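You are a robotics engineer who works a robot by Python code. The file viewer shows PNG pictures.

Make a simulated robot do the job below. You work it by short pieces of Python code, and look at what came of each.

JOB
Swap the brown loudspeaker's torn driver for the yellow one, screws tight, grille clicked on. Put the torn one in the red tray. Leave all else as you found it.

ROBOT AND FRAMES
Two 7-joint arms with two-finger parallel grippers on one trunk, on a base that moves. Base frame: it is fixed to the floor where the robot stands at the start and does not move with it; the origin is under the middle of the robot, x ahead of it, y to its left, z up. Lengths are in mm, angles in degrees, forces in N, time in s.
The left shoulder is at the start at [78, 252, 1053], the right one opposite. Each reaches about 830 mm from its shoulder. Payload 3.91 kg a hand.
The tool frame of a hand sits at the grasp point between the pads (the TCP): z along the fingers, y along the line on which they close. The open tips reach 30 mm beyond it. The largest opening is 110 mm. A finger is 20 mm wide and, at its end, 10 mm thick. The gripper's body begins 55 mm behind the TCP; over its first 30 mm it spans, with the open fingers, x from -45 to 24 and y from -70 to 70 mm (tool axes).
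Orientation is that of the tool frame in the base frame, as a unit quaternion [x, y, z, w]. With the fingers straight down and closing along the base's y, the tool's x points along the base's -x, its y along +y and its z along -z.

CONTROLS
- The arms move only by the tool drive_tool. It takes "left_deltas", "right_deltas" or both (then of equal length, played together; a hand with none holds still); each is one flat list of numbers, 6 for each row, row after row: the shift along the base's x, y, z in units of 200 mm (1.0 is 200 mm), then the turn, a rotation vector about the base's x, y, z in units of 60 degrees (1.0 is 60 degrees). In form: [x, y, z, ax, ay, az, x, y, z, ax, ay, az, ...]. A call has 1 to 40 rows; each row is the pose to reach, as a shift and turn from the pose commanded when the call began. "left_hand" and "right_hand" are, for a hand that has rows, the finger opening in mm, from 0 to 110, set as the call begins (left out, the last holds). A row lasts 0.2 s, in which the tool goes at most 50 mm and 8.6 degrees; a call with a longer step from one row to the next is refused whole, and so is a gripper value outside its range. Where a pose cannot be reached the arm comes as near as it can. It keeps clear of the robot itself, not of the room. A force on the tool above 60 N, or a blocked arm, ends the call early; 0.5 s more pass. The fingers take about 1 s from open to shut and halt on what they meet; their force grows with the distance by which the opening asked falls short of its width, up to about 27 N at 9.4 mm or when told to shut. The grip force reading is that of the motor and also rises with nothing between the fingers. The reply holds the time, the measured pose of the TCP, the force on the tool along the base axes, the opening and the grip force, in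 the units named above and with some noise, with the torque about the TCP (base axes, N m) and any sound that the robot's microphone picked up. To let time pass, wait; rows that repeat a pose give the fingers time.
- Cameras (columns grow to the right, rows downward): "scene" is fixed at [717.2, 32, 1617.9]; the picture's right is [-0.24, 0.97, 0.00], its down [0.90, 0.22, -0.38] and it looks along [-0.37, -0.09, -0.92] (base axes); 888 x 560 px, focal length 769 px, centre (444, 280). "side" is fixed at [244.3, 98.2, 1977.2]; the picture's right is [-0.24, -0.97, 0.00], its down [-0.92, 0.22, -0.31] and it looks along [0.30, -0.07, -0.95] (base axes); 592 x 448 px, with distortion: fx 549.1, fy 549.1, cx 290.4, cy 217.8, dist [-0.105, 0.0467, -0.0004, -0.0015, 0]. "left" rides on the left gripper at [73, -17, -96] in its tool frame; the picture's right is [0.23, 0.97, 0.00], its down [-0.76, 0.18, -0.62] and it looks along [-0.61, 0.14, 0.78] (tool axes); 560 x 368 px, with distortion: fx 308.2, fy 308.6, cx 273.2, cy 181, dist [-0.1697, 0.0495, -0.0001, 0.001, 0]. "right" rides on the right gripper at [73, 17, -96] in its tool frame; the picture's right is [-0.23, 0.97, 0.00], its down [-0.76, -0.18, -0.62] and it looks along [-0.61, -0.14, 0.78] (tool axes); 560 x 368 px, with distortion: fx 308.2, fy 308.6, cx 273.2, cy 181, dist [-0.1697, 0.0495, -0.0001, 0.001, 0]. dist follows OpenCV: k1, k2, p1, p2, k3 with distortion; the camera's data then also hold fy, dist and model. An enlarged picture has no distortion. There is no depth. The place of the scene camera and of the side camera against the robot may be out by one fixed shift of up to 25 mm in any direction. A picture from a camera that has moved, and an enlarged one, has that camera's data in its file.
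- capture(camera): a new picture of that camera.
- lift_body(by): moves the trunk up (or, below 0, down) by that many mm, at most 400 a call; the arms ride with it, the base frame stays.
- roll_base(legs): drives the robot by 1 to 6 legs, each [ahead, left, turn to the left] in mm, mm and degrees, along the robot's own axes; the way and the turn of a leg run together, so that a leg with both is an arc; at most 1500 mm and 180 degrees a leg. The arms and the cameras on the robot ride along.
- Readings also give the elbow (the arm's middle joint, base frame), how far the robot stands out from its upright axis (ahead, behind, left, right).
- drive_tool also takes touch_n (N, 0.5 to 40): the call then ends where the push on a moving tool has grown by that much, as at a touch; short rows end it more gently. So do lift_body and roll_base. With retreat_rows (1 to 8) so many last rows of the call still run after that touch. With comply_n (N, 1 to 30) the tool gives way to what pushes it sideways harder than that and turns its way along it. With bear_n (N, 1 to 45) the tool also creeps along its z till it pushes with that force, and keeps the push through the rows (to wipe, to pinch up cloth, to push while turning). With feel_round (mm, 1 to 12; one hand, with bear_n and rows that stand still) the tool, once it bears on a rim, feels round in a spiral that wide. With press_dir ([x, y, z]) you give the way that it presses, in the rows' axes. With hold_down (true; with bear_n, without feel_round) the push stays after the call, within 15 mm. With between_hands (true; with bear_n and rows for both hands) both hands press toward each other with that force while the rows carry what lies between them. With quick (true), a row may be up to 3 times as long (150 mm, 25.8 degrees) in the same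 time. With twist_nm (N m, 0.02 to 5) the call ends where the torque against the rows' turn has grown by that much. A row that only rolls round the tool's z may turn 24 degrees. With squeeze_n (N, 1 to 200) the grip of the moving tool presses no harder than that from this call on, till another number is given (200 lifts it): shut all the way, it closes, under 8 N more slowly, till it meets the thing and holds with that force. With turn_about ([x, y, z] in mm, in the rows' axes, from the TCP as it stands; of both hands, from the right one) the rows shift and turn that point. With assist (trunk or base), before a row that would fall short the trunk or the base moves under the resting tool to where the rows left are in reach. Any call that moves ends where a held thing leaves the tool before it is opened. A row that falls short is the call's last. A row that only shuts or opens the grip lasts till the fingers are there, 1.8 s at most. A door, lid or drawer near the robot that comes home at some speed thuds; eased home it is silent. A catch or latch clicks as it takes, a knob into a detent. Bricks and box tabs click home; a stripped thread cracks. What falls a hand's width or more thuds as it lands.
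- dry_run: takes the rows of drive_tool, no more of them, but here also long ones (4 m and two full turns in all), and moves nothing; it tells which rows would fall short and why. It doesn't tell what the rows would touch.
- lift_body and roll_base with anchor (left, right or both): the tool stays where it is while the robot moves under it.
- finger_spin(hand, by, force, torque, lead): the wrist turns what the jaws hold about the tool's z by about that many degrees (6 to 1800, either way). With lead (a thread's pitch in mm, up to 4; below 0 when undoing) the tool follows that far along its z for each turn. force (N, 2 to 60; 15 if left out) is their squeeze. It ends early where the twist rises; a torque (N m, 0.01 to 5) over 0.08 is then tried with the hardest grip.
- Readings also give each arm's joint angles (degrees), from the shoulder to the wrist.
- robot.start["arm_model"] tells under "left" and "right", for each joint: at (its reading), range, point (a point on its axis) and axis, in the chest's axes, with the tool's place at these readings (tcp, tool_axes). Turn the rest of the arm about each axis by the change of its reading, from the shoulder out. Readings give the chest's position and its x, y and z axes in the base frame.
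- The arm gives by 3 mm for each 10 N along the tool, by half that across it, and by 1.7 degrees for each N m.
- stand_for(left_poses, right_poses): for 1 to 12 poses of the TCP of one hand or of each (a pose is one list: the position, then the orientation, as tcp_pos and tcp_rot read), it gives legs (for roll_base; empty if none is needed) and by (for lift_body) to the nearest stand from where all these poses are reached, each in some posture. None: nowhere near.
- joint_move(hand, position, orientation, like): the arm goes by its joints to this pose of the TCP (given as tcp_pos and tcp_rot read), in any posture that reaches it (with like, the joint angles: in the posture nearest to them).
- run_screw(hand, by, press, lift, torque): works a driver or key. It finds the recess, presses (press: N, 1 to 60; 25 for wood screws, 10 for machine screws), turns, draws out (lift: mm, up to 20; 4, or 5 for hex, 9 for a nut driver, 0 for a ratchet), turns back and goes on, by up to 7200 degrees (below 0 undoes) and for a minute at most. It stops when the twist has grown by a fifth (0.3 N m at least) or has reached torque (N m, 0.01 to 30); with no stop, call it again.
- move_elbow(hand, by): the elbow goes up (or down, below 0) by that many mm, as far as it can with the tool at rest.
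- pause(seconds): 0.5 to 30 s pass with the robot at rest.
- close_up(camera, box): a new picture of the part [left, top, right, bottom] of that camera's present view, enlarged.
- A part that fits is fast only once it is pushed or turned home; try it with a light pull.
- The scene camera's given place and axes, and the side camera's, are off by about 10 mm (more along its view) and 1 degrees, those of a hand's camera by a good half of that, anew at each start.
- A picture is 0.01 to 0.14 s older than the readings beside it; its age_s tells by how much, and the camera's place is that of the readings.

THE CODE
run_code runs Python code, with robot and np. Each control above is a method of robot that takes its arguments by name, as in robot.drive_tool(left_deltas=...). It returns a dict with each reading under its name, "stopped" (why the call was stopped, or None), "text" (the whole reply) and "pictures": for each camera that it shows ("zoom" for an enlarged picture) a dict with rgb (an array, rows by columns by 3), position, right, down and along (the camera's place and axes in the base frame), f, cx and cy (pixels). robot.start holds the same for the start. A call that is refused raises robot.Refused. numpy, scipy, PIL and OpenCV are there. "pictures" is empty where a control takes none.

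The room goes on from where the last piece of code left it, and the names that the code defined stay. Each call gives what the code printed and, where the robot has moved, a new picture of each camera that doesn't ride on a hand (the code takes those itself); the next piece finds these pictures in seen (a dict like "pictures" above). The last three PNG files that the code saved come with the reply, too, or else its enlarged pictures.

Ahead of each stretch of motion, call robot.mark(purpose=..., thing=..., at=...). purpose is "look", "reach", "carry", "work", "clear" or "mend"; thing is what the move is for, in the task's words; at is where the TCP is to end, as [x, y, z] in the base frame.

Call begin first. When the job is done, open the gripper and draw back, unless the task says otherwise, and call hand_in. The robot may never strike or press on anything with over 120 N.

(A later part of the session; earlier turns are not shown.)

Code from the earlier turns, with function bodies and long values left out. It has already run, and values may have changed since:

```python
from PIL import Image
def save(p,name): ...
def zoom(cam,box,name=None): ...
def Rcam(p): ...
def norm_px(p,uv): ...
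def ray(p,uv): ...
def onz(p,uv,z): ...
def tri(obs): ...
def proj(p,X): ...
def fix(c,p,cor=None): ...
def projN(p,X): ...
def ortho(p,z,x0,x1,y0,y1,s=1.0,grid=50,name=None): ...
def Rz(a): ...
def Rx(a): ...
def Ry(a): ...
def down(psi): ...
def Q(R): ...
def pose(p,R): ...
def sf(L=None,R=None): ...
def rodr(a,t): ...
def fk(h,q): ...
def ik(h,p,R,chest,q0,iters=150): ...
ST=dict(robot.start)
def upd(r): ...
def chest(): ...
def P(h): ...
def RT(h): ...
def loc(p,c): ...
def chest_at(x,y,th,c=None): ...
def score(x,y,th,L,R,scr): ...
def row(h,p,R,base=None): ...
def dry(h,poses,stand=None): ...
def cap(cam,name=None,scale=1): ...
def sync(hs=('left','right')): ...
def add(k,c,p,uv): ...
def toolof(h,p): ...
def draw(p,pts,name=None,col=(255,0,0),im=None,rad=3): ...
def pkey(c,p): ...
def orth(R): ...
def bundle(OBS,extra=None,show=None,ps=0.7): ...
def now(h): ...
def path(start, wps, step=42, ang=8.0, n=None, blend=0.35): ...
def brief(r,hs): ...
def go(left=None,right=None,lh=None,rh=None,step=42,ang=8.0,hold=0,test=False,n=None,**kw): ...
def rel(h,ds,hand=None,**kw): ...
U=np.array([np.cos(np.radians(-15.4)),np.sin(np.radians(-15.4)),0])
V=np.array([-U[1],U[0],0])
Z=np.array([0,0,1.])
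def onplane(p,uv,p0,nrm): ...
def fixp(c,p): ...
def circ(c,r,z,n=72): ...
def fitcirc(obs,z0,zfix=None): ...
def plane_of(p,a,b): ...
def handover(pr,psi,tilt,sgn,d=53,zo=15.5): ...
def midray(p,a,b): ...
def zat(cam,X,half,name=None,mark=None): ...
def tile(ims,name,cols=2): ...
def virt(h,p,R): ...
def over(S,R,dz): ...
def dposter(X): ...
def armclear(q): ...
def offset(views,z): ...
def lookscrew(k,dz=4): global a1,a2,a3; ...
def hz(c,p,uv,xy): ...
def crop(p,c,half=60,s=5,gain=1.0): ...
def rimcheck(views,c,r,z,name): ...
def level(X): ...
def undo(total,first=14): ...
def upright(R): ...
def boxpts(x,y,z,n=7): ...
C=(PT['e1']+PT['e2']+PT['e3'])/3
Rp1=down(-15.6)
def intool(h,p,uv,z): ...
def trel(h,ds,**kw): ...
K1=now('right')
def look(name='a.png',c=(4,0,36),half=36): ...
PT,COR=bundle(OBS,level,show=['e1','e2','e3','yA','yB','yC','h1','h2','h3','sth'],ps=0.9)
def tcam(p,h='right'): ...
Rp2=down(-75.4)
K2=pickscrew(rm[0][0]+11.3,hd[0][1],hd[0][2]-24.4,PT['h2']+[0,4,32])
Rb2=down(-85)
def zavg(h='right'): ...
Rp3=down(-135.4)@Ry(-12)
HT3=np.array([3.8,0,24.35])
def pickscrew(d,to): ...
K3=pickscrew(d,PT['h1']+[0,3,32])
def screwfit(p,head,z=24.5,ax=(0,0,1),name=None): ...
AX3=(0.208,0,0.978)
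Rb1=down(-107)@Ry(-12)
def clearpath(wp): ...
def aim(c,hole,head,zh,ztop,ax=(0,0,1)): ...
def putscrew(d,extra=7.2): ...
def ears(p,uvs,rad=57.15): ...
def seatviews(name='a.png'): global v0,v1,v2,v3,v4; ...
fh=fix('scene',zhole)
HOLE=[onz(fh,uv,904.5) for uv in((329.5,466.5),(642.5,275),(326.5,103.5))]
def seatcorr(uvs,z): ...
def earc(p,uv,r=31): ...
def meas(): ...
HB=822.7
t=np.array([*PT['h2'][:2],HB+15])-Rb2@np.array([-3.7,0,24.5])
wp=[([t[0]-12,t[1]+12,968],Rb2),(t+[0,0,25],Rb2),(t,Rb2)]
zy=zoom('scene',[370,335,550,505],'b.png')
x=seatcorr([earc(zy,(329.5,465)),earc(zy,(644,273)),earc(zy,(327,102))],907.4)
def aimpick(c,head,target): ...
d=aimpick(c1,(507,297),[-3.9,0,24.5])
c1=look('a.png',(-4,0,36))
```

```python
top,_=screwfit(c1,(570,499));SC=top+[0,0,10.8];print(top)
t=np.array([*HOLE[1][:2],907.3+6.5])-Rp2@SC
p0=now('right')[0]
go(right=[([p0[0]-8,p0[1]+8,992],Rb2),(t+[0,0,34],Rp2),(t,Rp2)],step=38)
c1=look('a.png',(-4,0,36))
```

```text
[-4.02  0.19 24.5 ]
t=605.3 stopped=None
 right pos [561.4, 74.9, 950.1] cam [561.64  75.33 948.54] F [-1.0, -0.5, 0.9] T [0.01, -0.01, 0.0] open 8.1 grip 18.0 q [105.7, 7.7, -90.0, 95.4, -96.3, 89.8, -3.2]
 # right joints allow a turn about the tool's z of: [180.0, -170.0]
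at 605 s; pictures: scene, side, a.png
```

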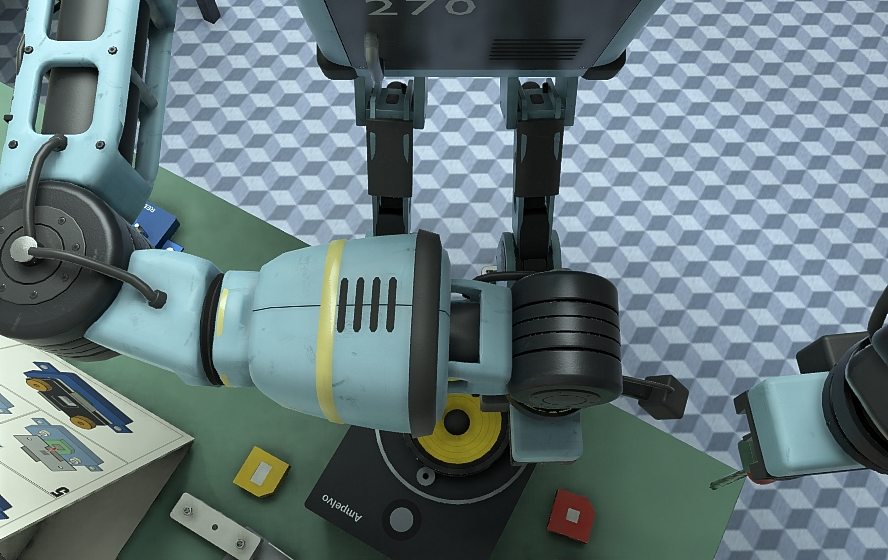

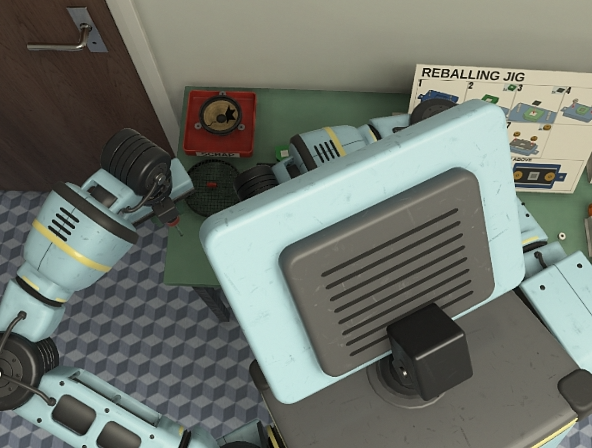

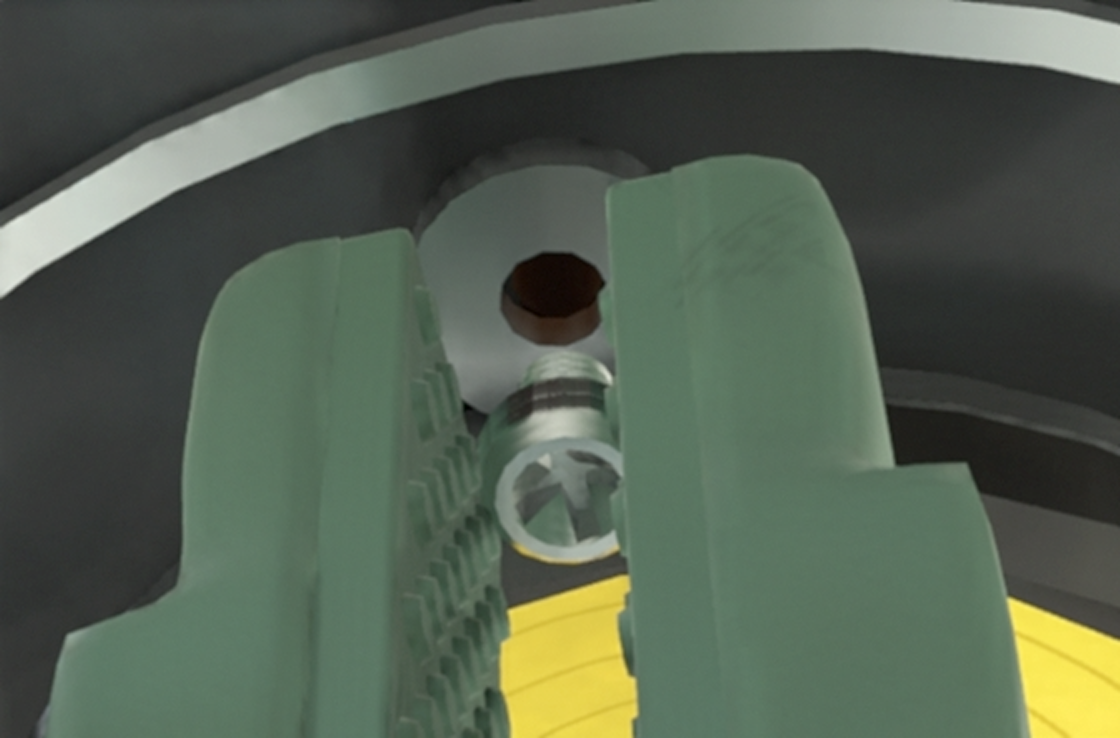

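```python
d=aim(c1,(555,298),(570,500),907.7,24.5)
r=putscrew(d,6.5);c1=look('a.png',(-4,0,36))
```

```text
hole [-2.52 -0.   41.62] top [-4.08  0.17 24.5 ] move [-0.55  1.46 -6.32]
t=607.4 stopped=stopped in row 8 (right hand): the force on the tool changed by as much as was asked; the commanded pose now lies on the row's line, as far along as the tool got
 right pos [561.5, 74.6, 940.6] cam [561.89  76.43 940.22] F [0.1, -1.4, 0.2] T [-0.06, -0.01, -0.01] open 8.1 grip 17.2 q [105.0, 7.4, -90.7, 95.1, -97.1, 89.1, -3.3]
 # right joints allow a turn about the tool's z of: [180.0, -170.0]
 # stopped in row 8 (right hand): the force on the tool changed by as much as was asked; the commanded pose now lies on the row's line, as far along as the tool got
sank 8.910008856308878 in hole 2.5866338895409653 z 940.4089807741375
at 607 s; pictures: scene, side, a.png
```

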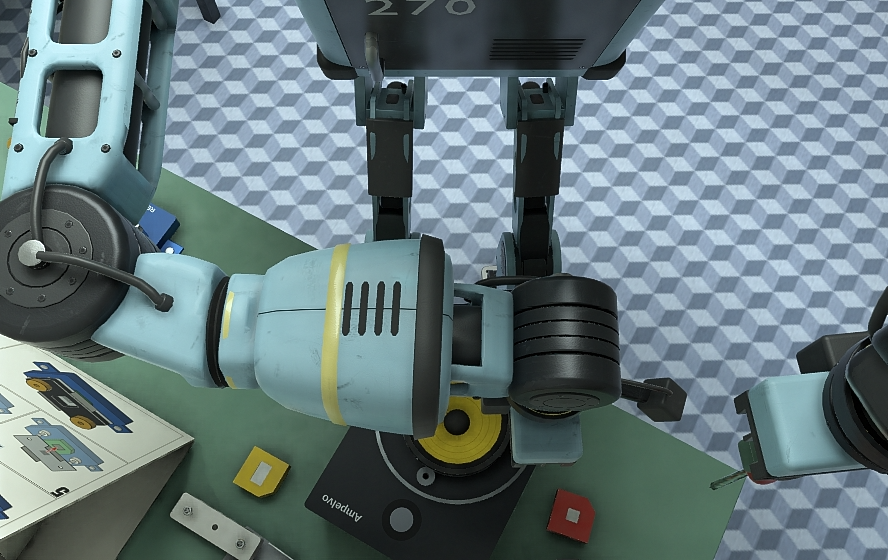

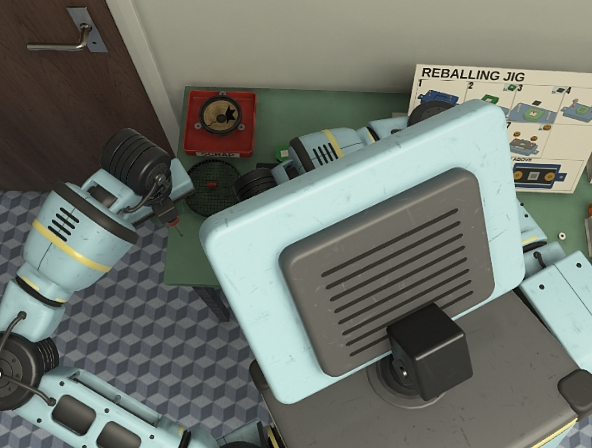

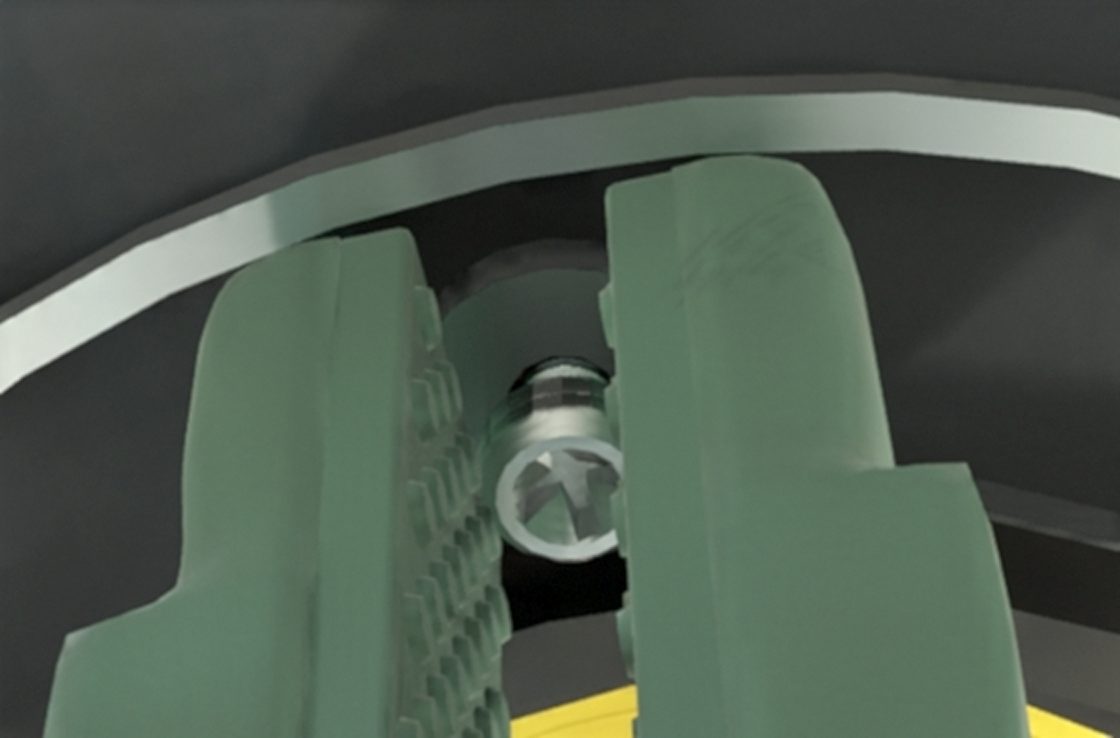

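```python
def release():
    t=now('right')[0];robot.mark(purpose='clear',thing='screw',at=list(t+[0,0,15]))
    rel('right',[[0,0,0],[0,0,0],[0,0,5],[0,0,15]],hand=18)
release();c4=look('b.png',(-4,0,42))
t=np.array([*PT['h3'][:2],HB+15])-Rp1@np.array([3.9,0,24.5])
robot.mark(purpose='reach',thing='screw',at=list(t-[0,0,15]))
p0=now('right')[0]
wp=[(p0+[5,-5,14],down(-72)),([t[0]-8,t[1]+8,968],Rp1),(t+[0,0,25],Rp1),(t,Rp1)]
assert clearpath(wp)[0]>8
go(right=wp,step=40)
c1=look('a.png',(4,0,38));zy=zoom('scene',[370,335,550,505],'c.png')
print(earc(zy,(329.5,465)),earc(zy,(327,102)),HOLE[0]-onz(fh,earc(zy,(329.5,465)),907.4),HOLE[2]-onz(fh,earc(zy,(327,102)),907.4))
```

```text
t=608.7 stopped=None
 right pos [562.2, 77.0, 954.6] cam [563.05  75.83 955.  ] F [0.3, -0.1, -0.3] T [0.0, 0.01, 0.03] open 18.1 grip 0.0 q [106.2, 7.5, -89.6, 95.4, -95.9, 90.2, -3.1]
 # right joints allow a turn about the tool's z of: [180.0, -170.0]
poster clearance (hand, forearm axis) [ 44 101]
t=611.6 stopped=None
 right pos [726.5, -157.9, 862.4] cam [ 724.77 -156.99  863.31] F [0.4, 0.0, 0.8] T [0.01, 0.03, 0.03] open 18.1 grip 0.1 q [99.0, 39.8, -92.8, 89.9, -100.0, 79.3, -99.0]
 # right joints allow a turn about the tool's z of: [270.0, -70.0]
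[330.77 464.64] [327.49 100.63] [ 0.2  -0.35 -2.9 ] [ 0.12 -0.32 -2.9 ]
at 612 s; pictures: scene, side, b.png, a.png, c.png
```

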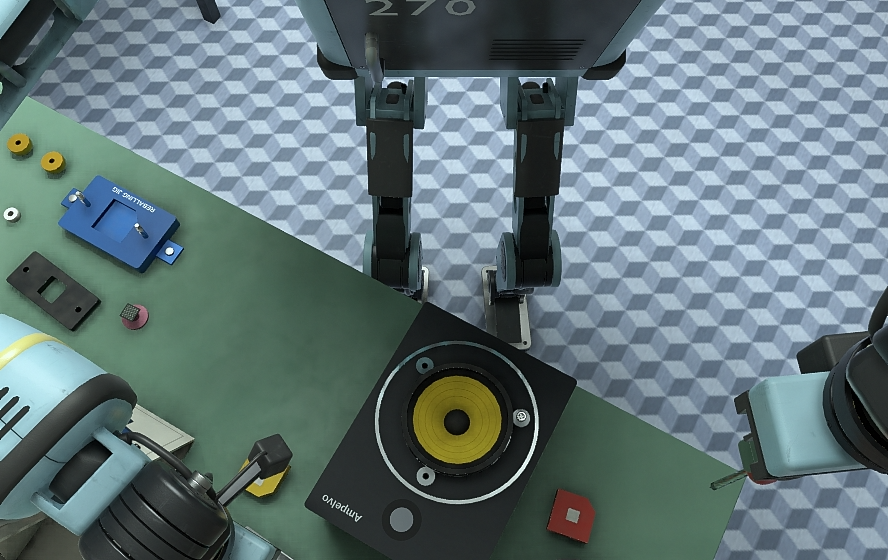

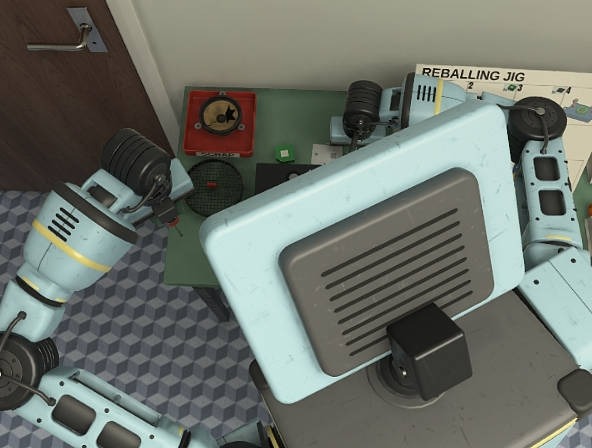

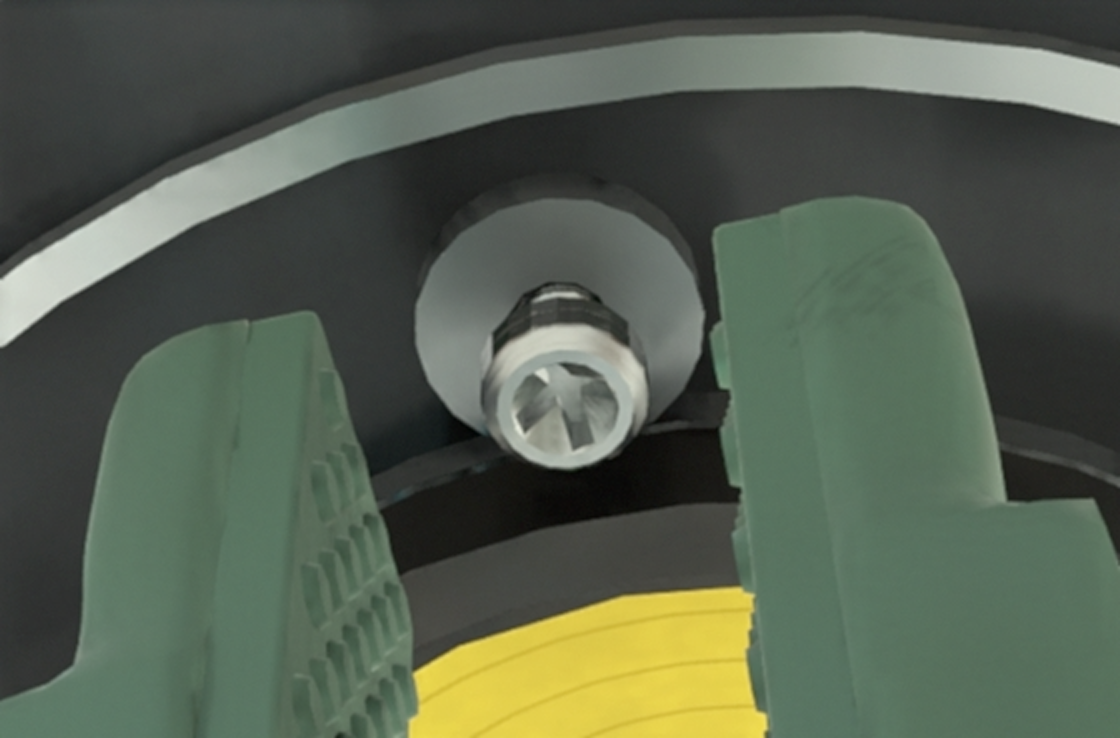

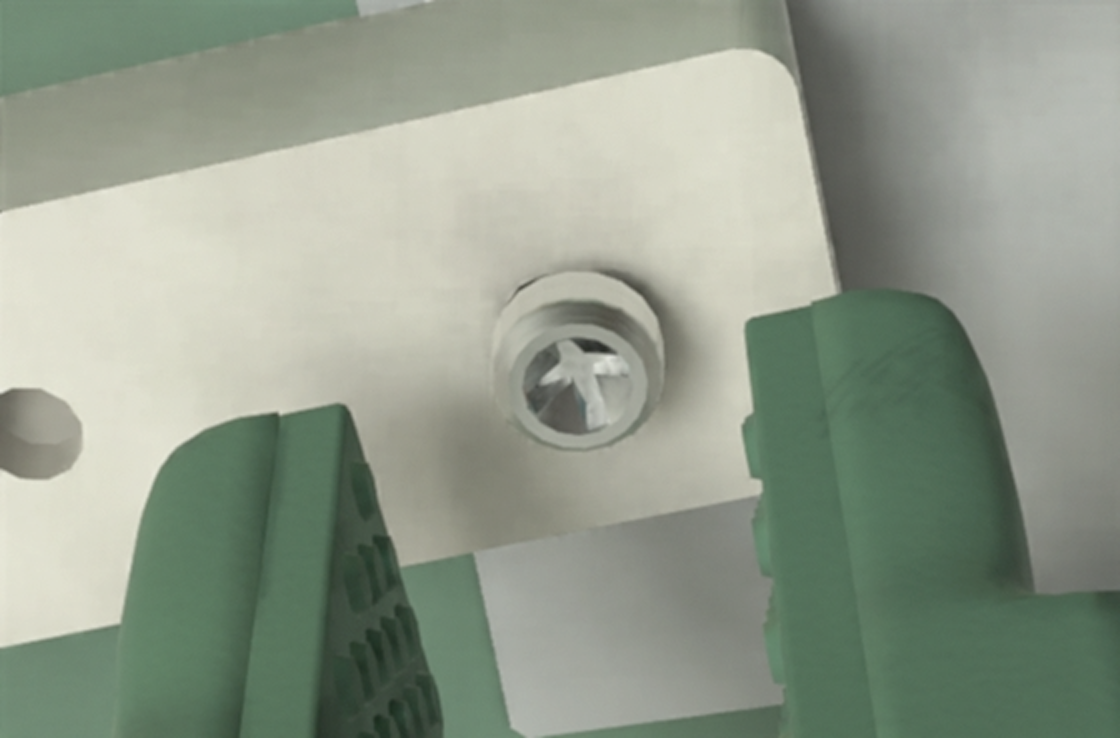

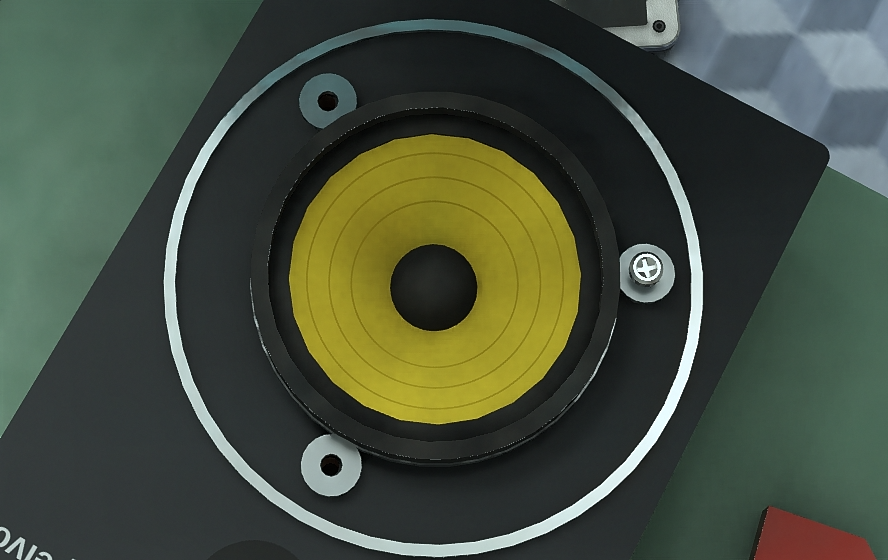

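```python
d=aimpick(c1,(578,386),[4.0,0,24.5])
pickscrew(d,K1[0])
t=np.array([*HOLE[0][:2],907.3+6.5])-Rp1@np.array([4.0,0.1,35.3])
p0=now('right')[0]
go(right=[([p0[0]-5,p0[1]+5,985],Rp1),(t+[0,0,30],Rp1),(t,Rp1)],step=38)
c1=look('a.png',(4,0,36))
```

```text
(array([ 2.25,  0.31, 40.16]), array([ 722.53, -156.29,  823.16])) [  1.7   -0.26 -15.67]
t=612.7 stopped=None
 right pos [729.0, -158.6, 848.6] cam [ 727.92 -158.39  847.12] F [-0.5, 0.0, -0.7] T [0.0, 0.0, -0.02] open 18.1 grip 0.0 q [97.7, 39.1, -93.2, 88.3, -100.9, 77.8, -99.7]
 # right joints allow a turn about the tool's z of: [300.0, -70.0]
t=613.5 stopped=None
 right pos [729.1, -158.5, 848.7] cam [ 728.04 -158.38  847.22] F [1.2, 0.4, -1.0] T [-0.01, -0.01, -0.02] open 8.1 grip 18.5 q [97.7, 39.1, -93.2, 88.3, -100.9, 77.8, -99.7]
 # left_mean force: [-0.04, -0.34, -0.93]
 # right_mean force: [0.16, 0.02, 0.08]
 # right joints allow a turn about the tool's z of: [300.0, -70.0]
t=614.9 stopped=None
 right pos [728.0, -159.4, 867.6] cam [ 728.67 -157.66  867.33] F [0.3, -0.1, -0.8] T [-0.02, 0.01, 0.03] open 8.0 grip 18.5 q [99.3, 39.9, -92.3, 90.0, -99.8, 79.9, -99.2]
 # right joints allow a turn about the tool's z of: [270.0, -70.0]
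t=617.4 stopped=None
 right pos [635.8, 0.0, 947.6] cam [635.66   0.63 948.94] F [-0.2, 0.4, 0.4] T [-0.01, 0.03, -0.01] open 8.0 grip 18.8 q [106.1, 20.8, -89.7, 96.2, -95.7, 88.7, -75.4]
 # right joints allow a turn about the tool's z of: [250.0, -90.0]
at 617 s; pictures: scene, side, a.png
```

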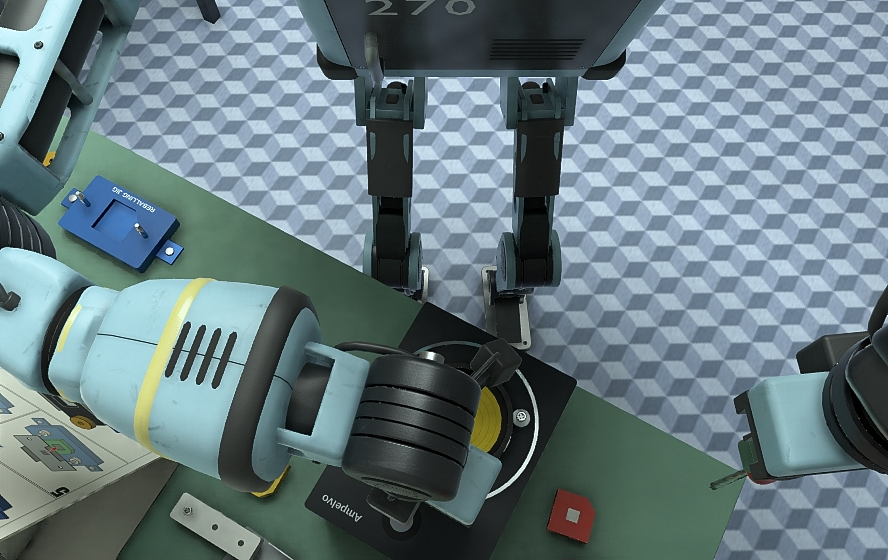

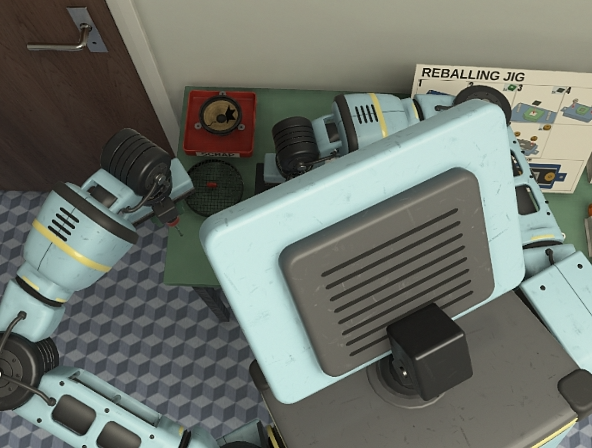

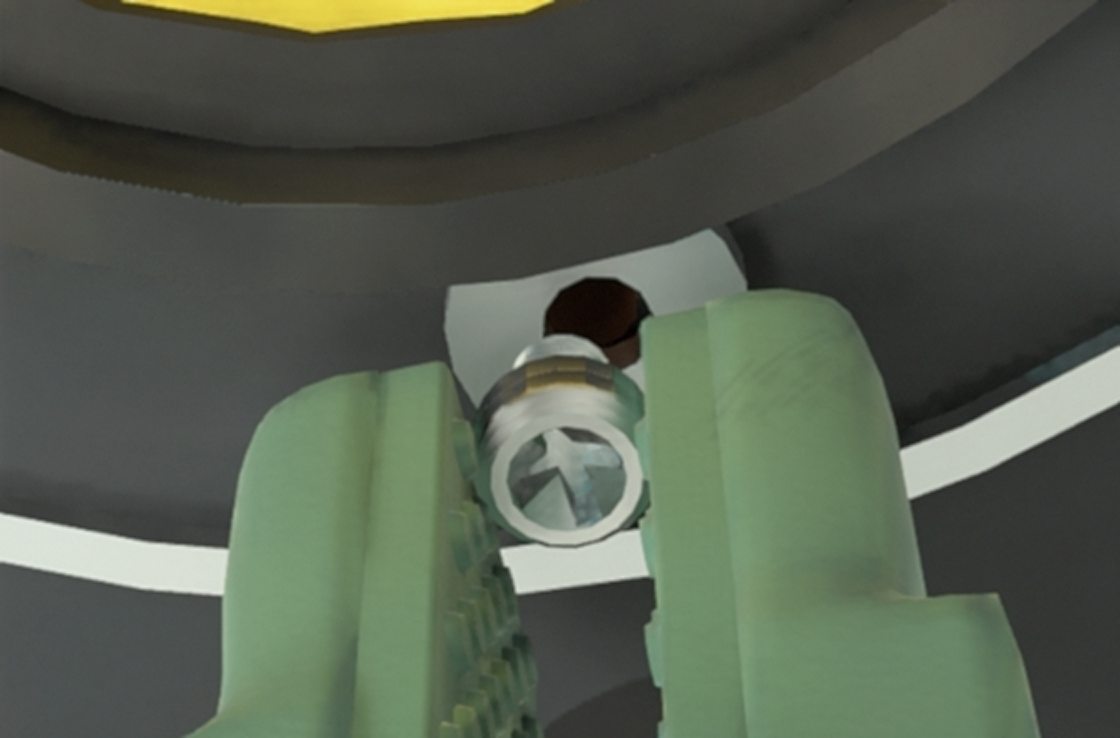

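```python
d=aim(c1,(598,326),(567,480),907.7,24.8)
r=putscrew(d,6.5);c1=look('a.png',(4,0,36))
```

```text
hole [ 4.04  1.81 40.58] top [ 4.57  0.16 24.8 ] move [ 0.95  1.47 -4.98]
t=619.5 stopped=stopped in row 8 (right hand): the force on the tool changed by as much as was asked; the commanded pose now lies on the row's line, as far along as the tool got
 right pos [636.2, 0.7, 940.3] cam [636.43   1.15 939.7 ] F [-0.5, -2.4, 0.6] T [-0.03, 0.0, -0.02] open 8.0 grip 18.6 q [105.4, 20.5, -90.1, 95.5, -96.4, 88.0, -75.7]
 # right joints allow a turn about the tool's z of: [250.0, -90.0]
 # stopped in row 8 (right hand): the force on the tool changed by as much as was asked; the commanded pose now lies on the row's line, as far along as the tool got
sank 8.273968687587853 in hole 3.2951887572764793 z 939.9983262740376
at 619 s; pictures: scene, side, a.png
```

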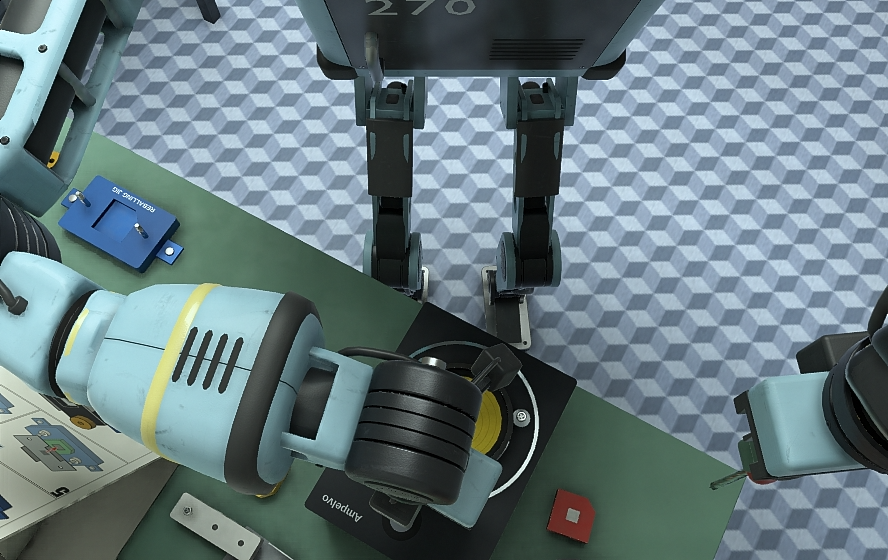

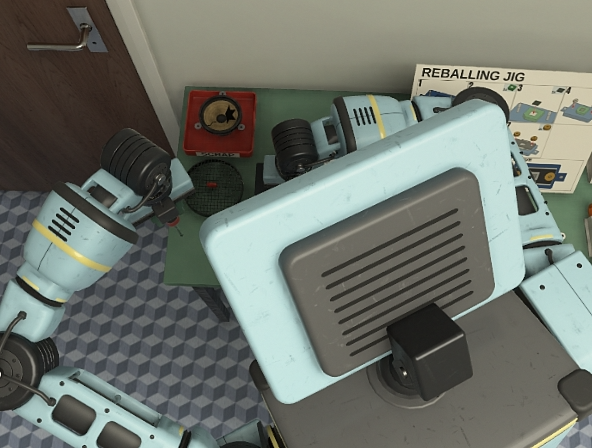

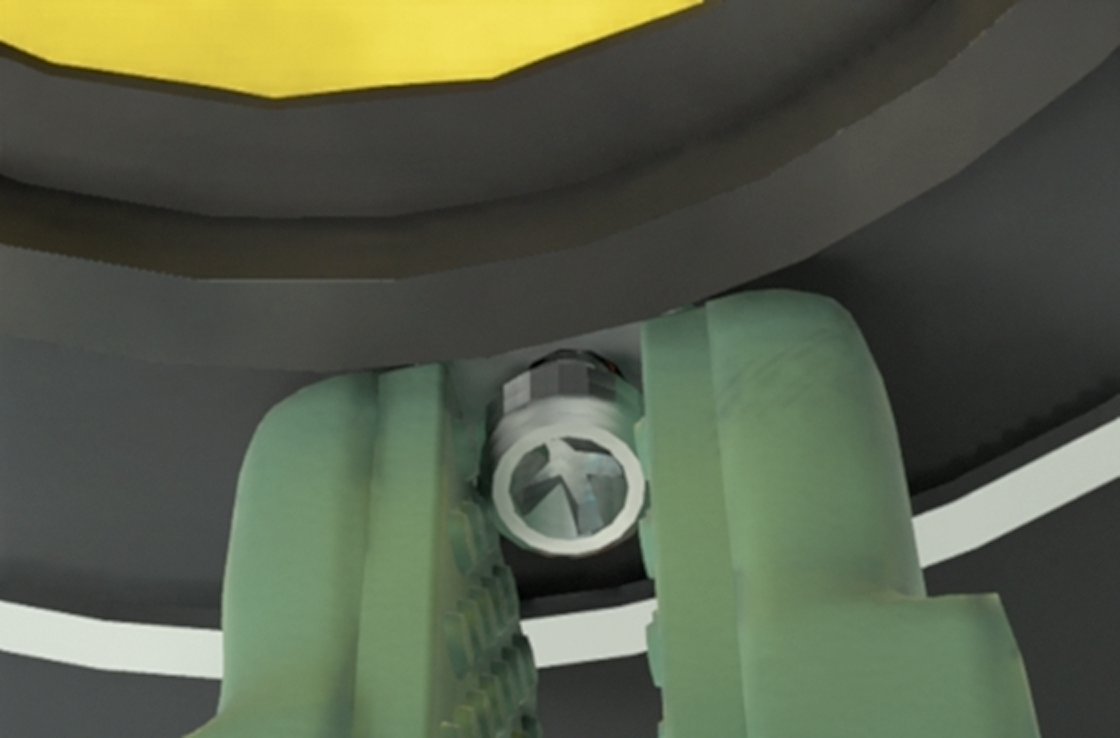

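```python
release();c4=look('b.png',(4,0,42))
t=np.array([*PT['h1'][:2],HB+15])-Rb1@HT3
robot.mark(purpose='reach',thing='screw',at=list(t-[0,0,15]))
p0=now('right')[0]
wp=[(p0+[4,-8,14],down(-22)),(np.array([t[0],t[1],965])-22*U+15*V,Rb1),(t+[0,0,25],Rb1),(t,Rb1)]
assert clearpath(wp)[0]>8
go(right=wp,step=40)
c1=look('a.png',(7,0,39));zy=zoom('scene',[370,335,550,505],'c.png')
print(HOLE[2]-onz(fh,earc(zy,(327,102)),907.4))
```

```text
t=620.8 stopped=None
 right pos [636.5, -0.0, 955.8] cam [637.11   1.42 956.03] F [0.1, -0.2, 0.4] T [0.01, 0.02, 0.0] open 18.2 grip 0.0 q [106.7, 20.6, -89.2, 95.9, -95.2, 89.3, -75.5]
 # right joints allow a turn about the tool's z of: [250.0, -90.0]
poster clearance (hand, forearm axis) [14 96]
t=624.4 stopped=None
 right pos [708.5, -215.7, 861.4] cam [ 707.74 -213.56  861.48] F [0.7, -0.4, 0.1] T [0.03, -0.04, -0.02] open 18.2 grip 0.0 q [98.7, 43.3, -93.6, 92.9, -102.1, 89.5, -8.3]
 # right joints allow a turn about the tool's z of: [180.0, -160.0]
[ 0.13 -0.42 -2.9 ]
at 624 s; pictures: scene, side, b.png, a.png, c.png
```

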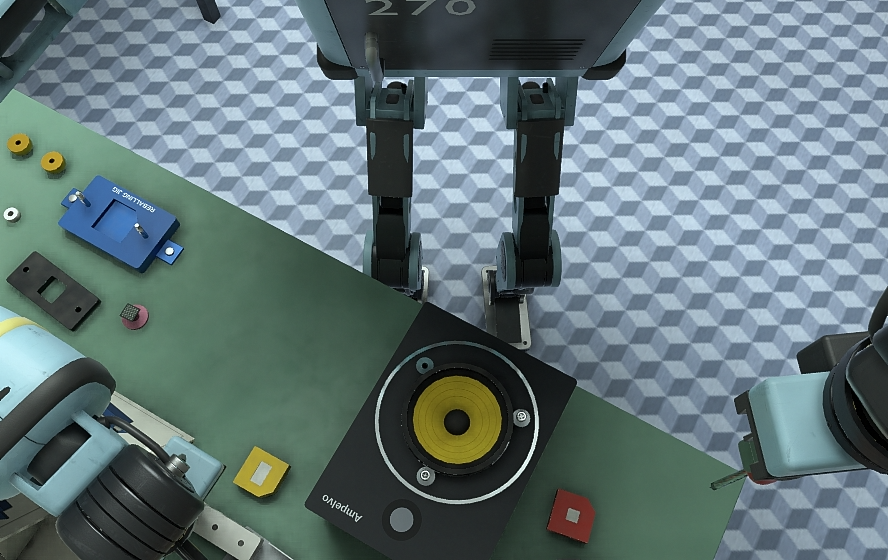

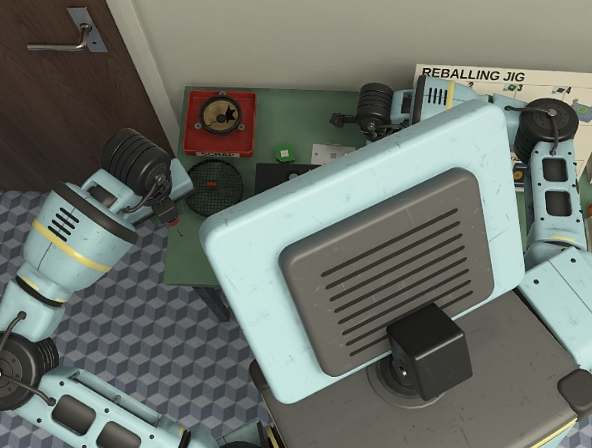

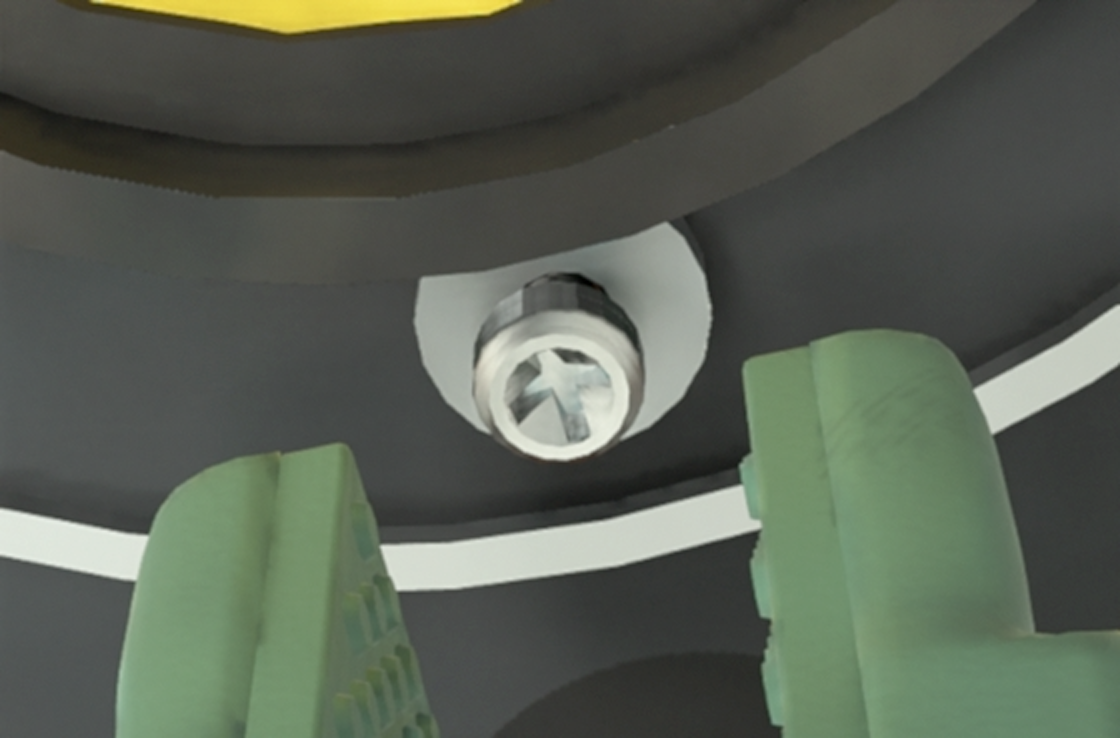

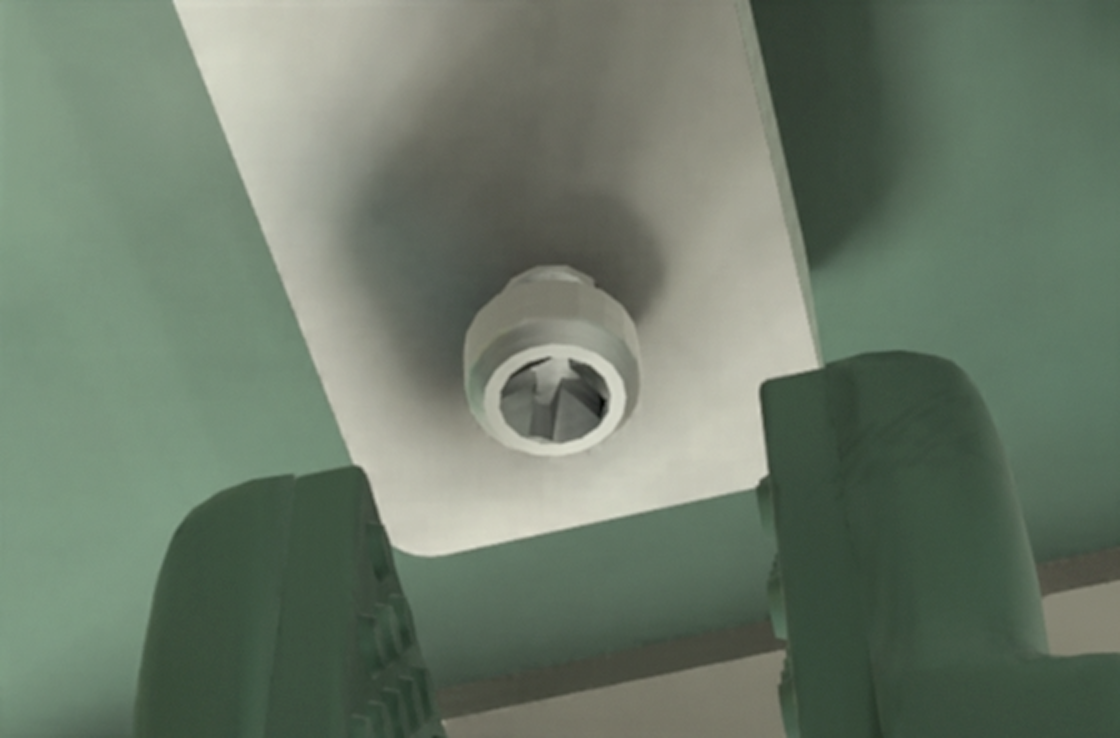

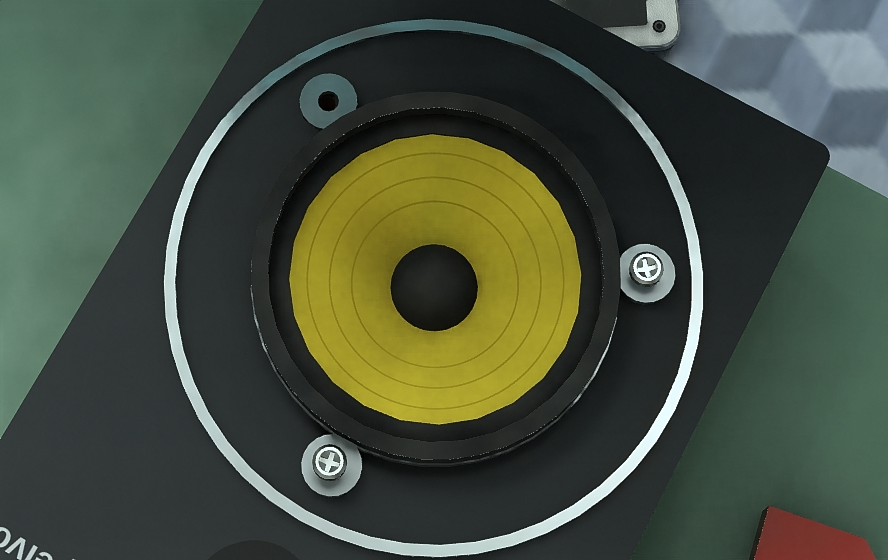

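```python
d=aimpick(c1,(555,400),HT3)
pickscrew(d,K3[0])
t=np.array([*HOLE[2][:2],907.3+6.0])-Rp3@(HT3+10.8*np.array(AX3))
p0=now('right')[0]
wp=[(np.array([p0[0],p0[1],985])-25*U+18*V,Rb1),(t+[0,0,30],Rp3),(t,Rp3)]
assert clearpath(wp)[0]>8
go(right=wp,step=38)
c1=look('a.png',(6,0,36))
```

```text
(array([ 6.4 , -0.78, 38.24]), array([ 706.38, -214.85,  822.74])) [ -0.89  -0.07 -14.13]
t=625.6 stopped=None
 right pos [707.2, -215.8, 847.4] cam [ 706.78 -213.89  847.68] F [-0.5, 0.2, -0.8] T [0.01, 0.01, 0.0] open 18.2 grip 0.1 q [97.3, 42.8, -94.1, 92.1, -103.1, 88.1, -8.3]
 # right joints allow a turn about the tool's z of: [180.0, -160.0]
t=626.6 stopped=None
 right pos [705.8, -215.9, 848.0] cam [ 705.13 -214.46  847.1 ] F [0.3, -0.4, 0.4] T [0.0, -0.01, 0.02] open 8.0 grip 17.1 q [97.3, 42.8, -94.1, 92.2, -103.3, 88.4, -7.7]
 # left_mean force: [-0.18, 0.3, -0.84]
 # right_mean force: [-0.07, 0.07, 0.01]
 # right joints allow a turn about the tool's z of: [180.0, -160.0]
t=628.0 stopped=None
 right pos [706.1, -215.9, 867.9] cam [ 705.87 -215.21  867.81] F [0.0, 0.2, -0.1] T [0.03, -0.03, -0.02] open 8.0 grip 16.6 q [99.0, 43.5, -93.2, 93.7, -102.0, 90.5, -7.5]
 # right joints allow a turn about the tool's z of: [180.0, -160.0]
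poster clearance (hand, forearm axis) [ 22 105]
t=630.8 stopped=None
 right pos [539.2, -21.5, 948.8] cam [537.85 -20.22 948.08] F [0.6, 0.3, 0.4] T [0.03, -0.01, -0.03] open 8.0 grip 17.2 q [104.3, 19.6, -89.4, 107.5, -87.4, 96.5, 57.5]
 # right joints allow a turn about the tool's z of: [110.0, -230.0]
at 631 s; pictures: scene, side, a.png
```

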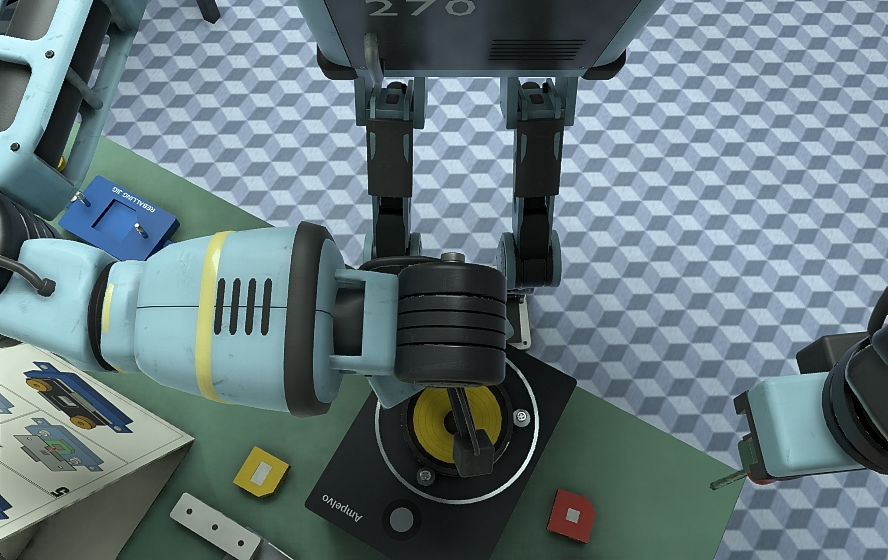

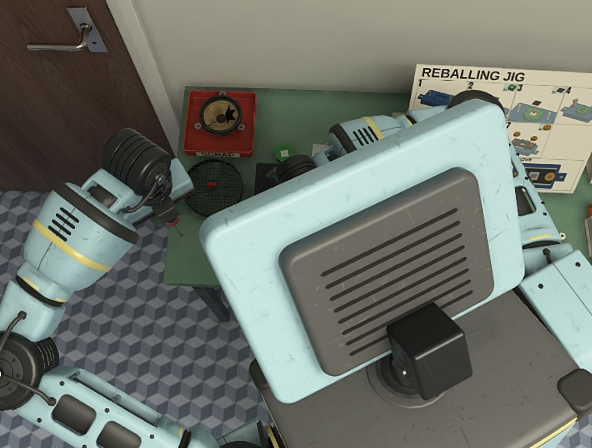

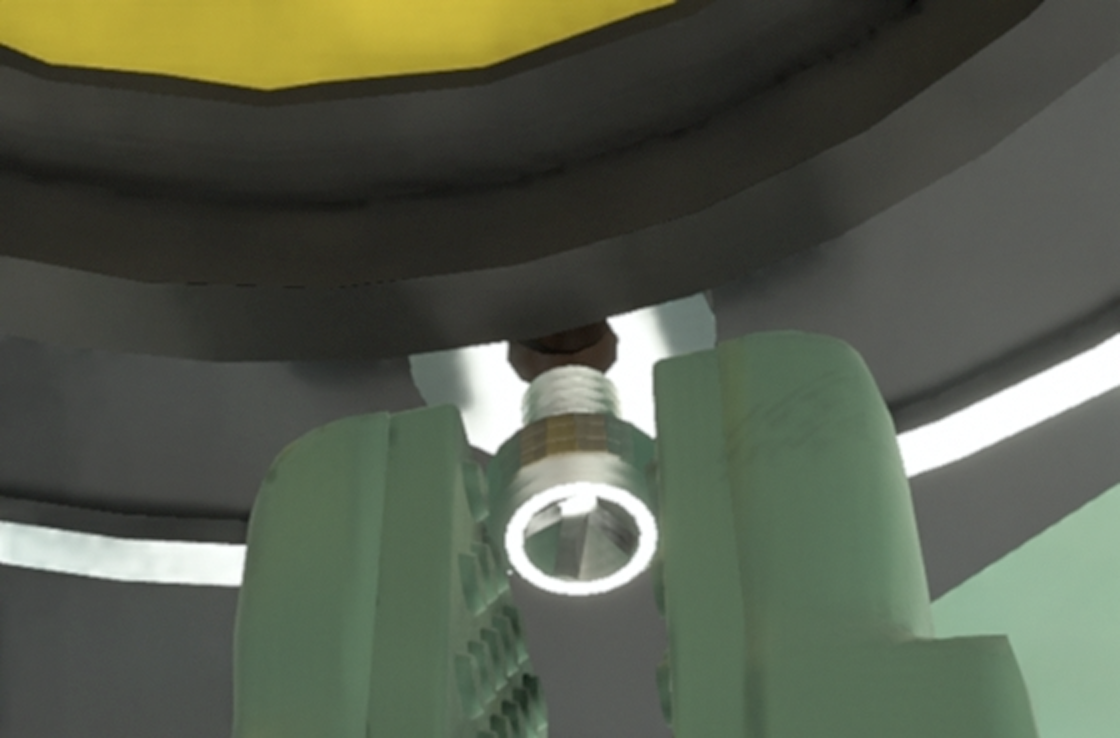

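```python
d=aim(c1,(563,349),(581,539),907.7,24.35,AX3)
r=putscrew(d,6.5);c1=look('a.png',(6,0,36))
```

```text
hole [ 5.65 -0.25 40.45] top [ 3.8   0.16 24.35] move [-1.4  -0.78 -5.33]
t=632.8 stopped=stopped in row 8 (right hand): the force on the tool changed by as much as was asked; the commanded pose now lies on the row's line, as far along as the tool got
 right pos [537.4, -22.4, 941.3] cam [538.09 -21.23 941.59] F [-0.6, -0.4, -0.4] T [-0.01, 0.02, -0.01] open 8.0 grip 17.0 q [103.6, 19.8, -89.9, 107.7, -88.3, 96.0, 57.4]
 # right joints allow a turn about the tool's z of: [110.0, -230.0]
 # stopped in row 8 (right hand): the force on the tool changed by as much as was asked; the commanded pose now lies on the row's line, as far along as the tool got
sank 6.997498917124403 in hole 1.6633565635360075 z 941.4442310593636
at 633 s; pictures: scene, side, a.png
```

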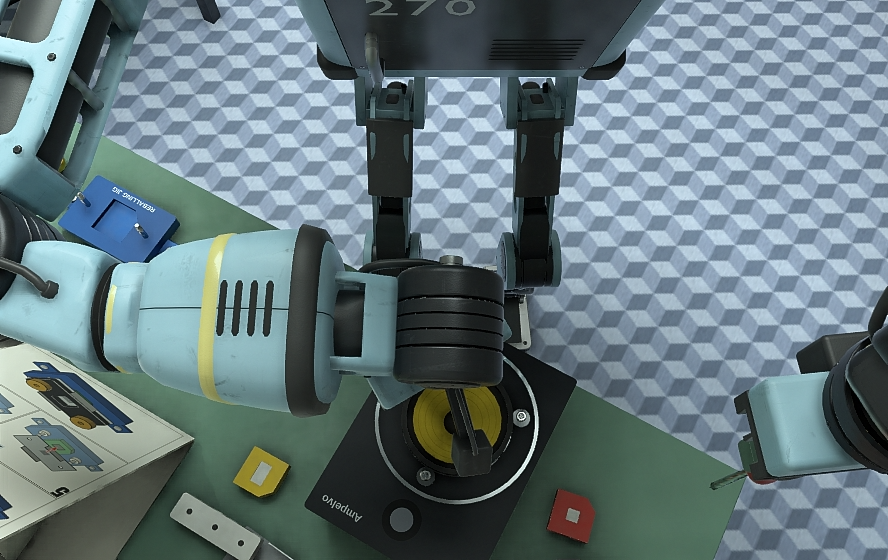

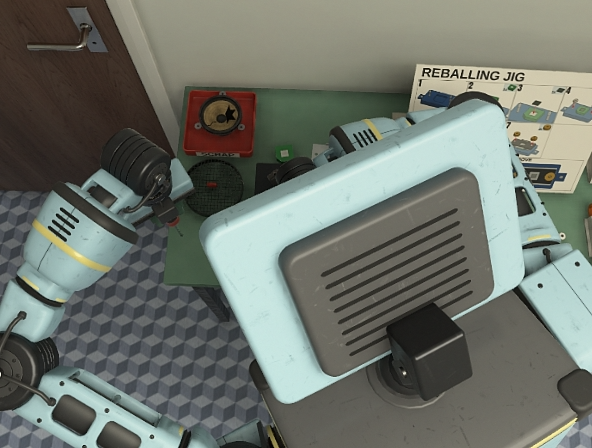

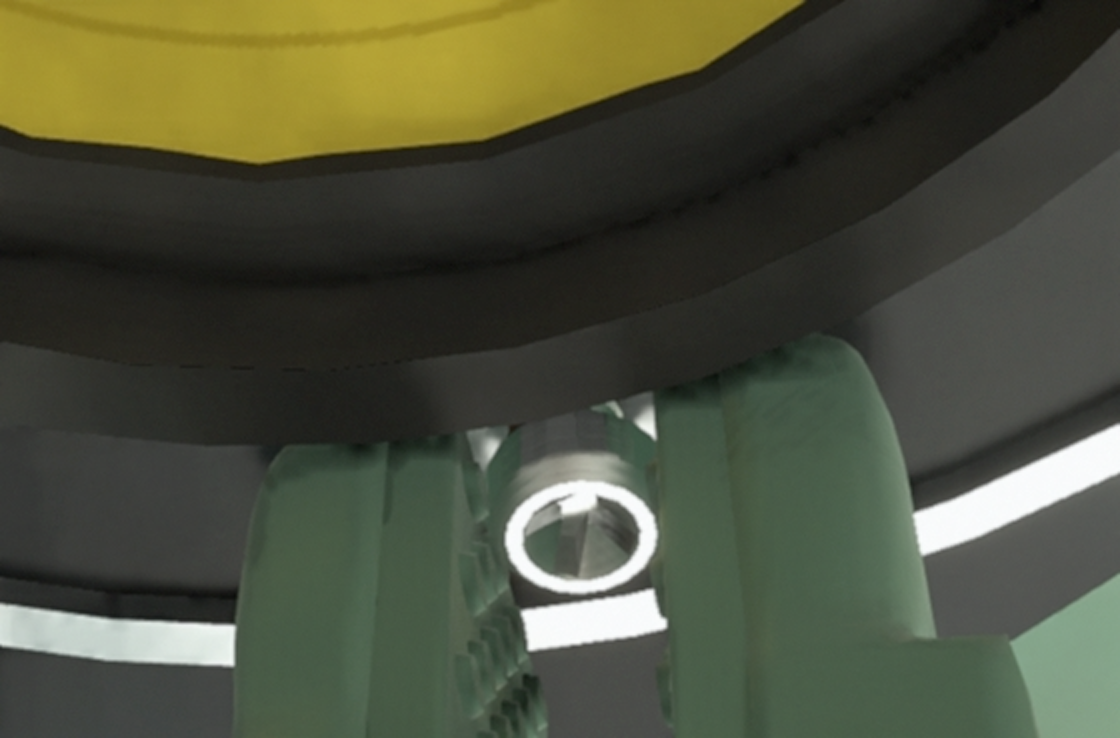

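```python
cp,cR=chest()
for q in([104.3,19.6,-89.4,107.5,-87.4,96.5,57.5],ST['right_joint angles'],[103.9,19.7,-90.7,107.7,-88.3,95.4,57.7]): print(cR@fk('right',q)[0]+cp)
t,R=now('right');im=c1['rgb'].copy()
for dz,col in((0,(255,0,0)),):
    im=draw(fix('right',c1),circ(C,49.3,915.2+dz,400)+circ(C,69.7,906+dz,400),None,col,im,1)
Image.fromarray(im).save('a.png')
zat('left',HOLE[2]+8*Z,30,'b.png');
```

```text
[540.7  -22.29 949.43]
[539.85 -23.66 942.17]
[539.27 -23.7  939.54]
at 633 s; pictures: a.png, b.png
```

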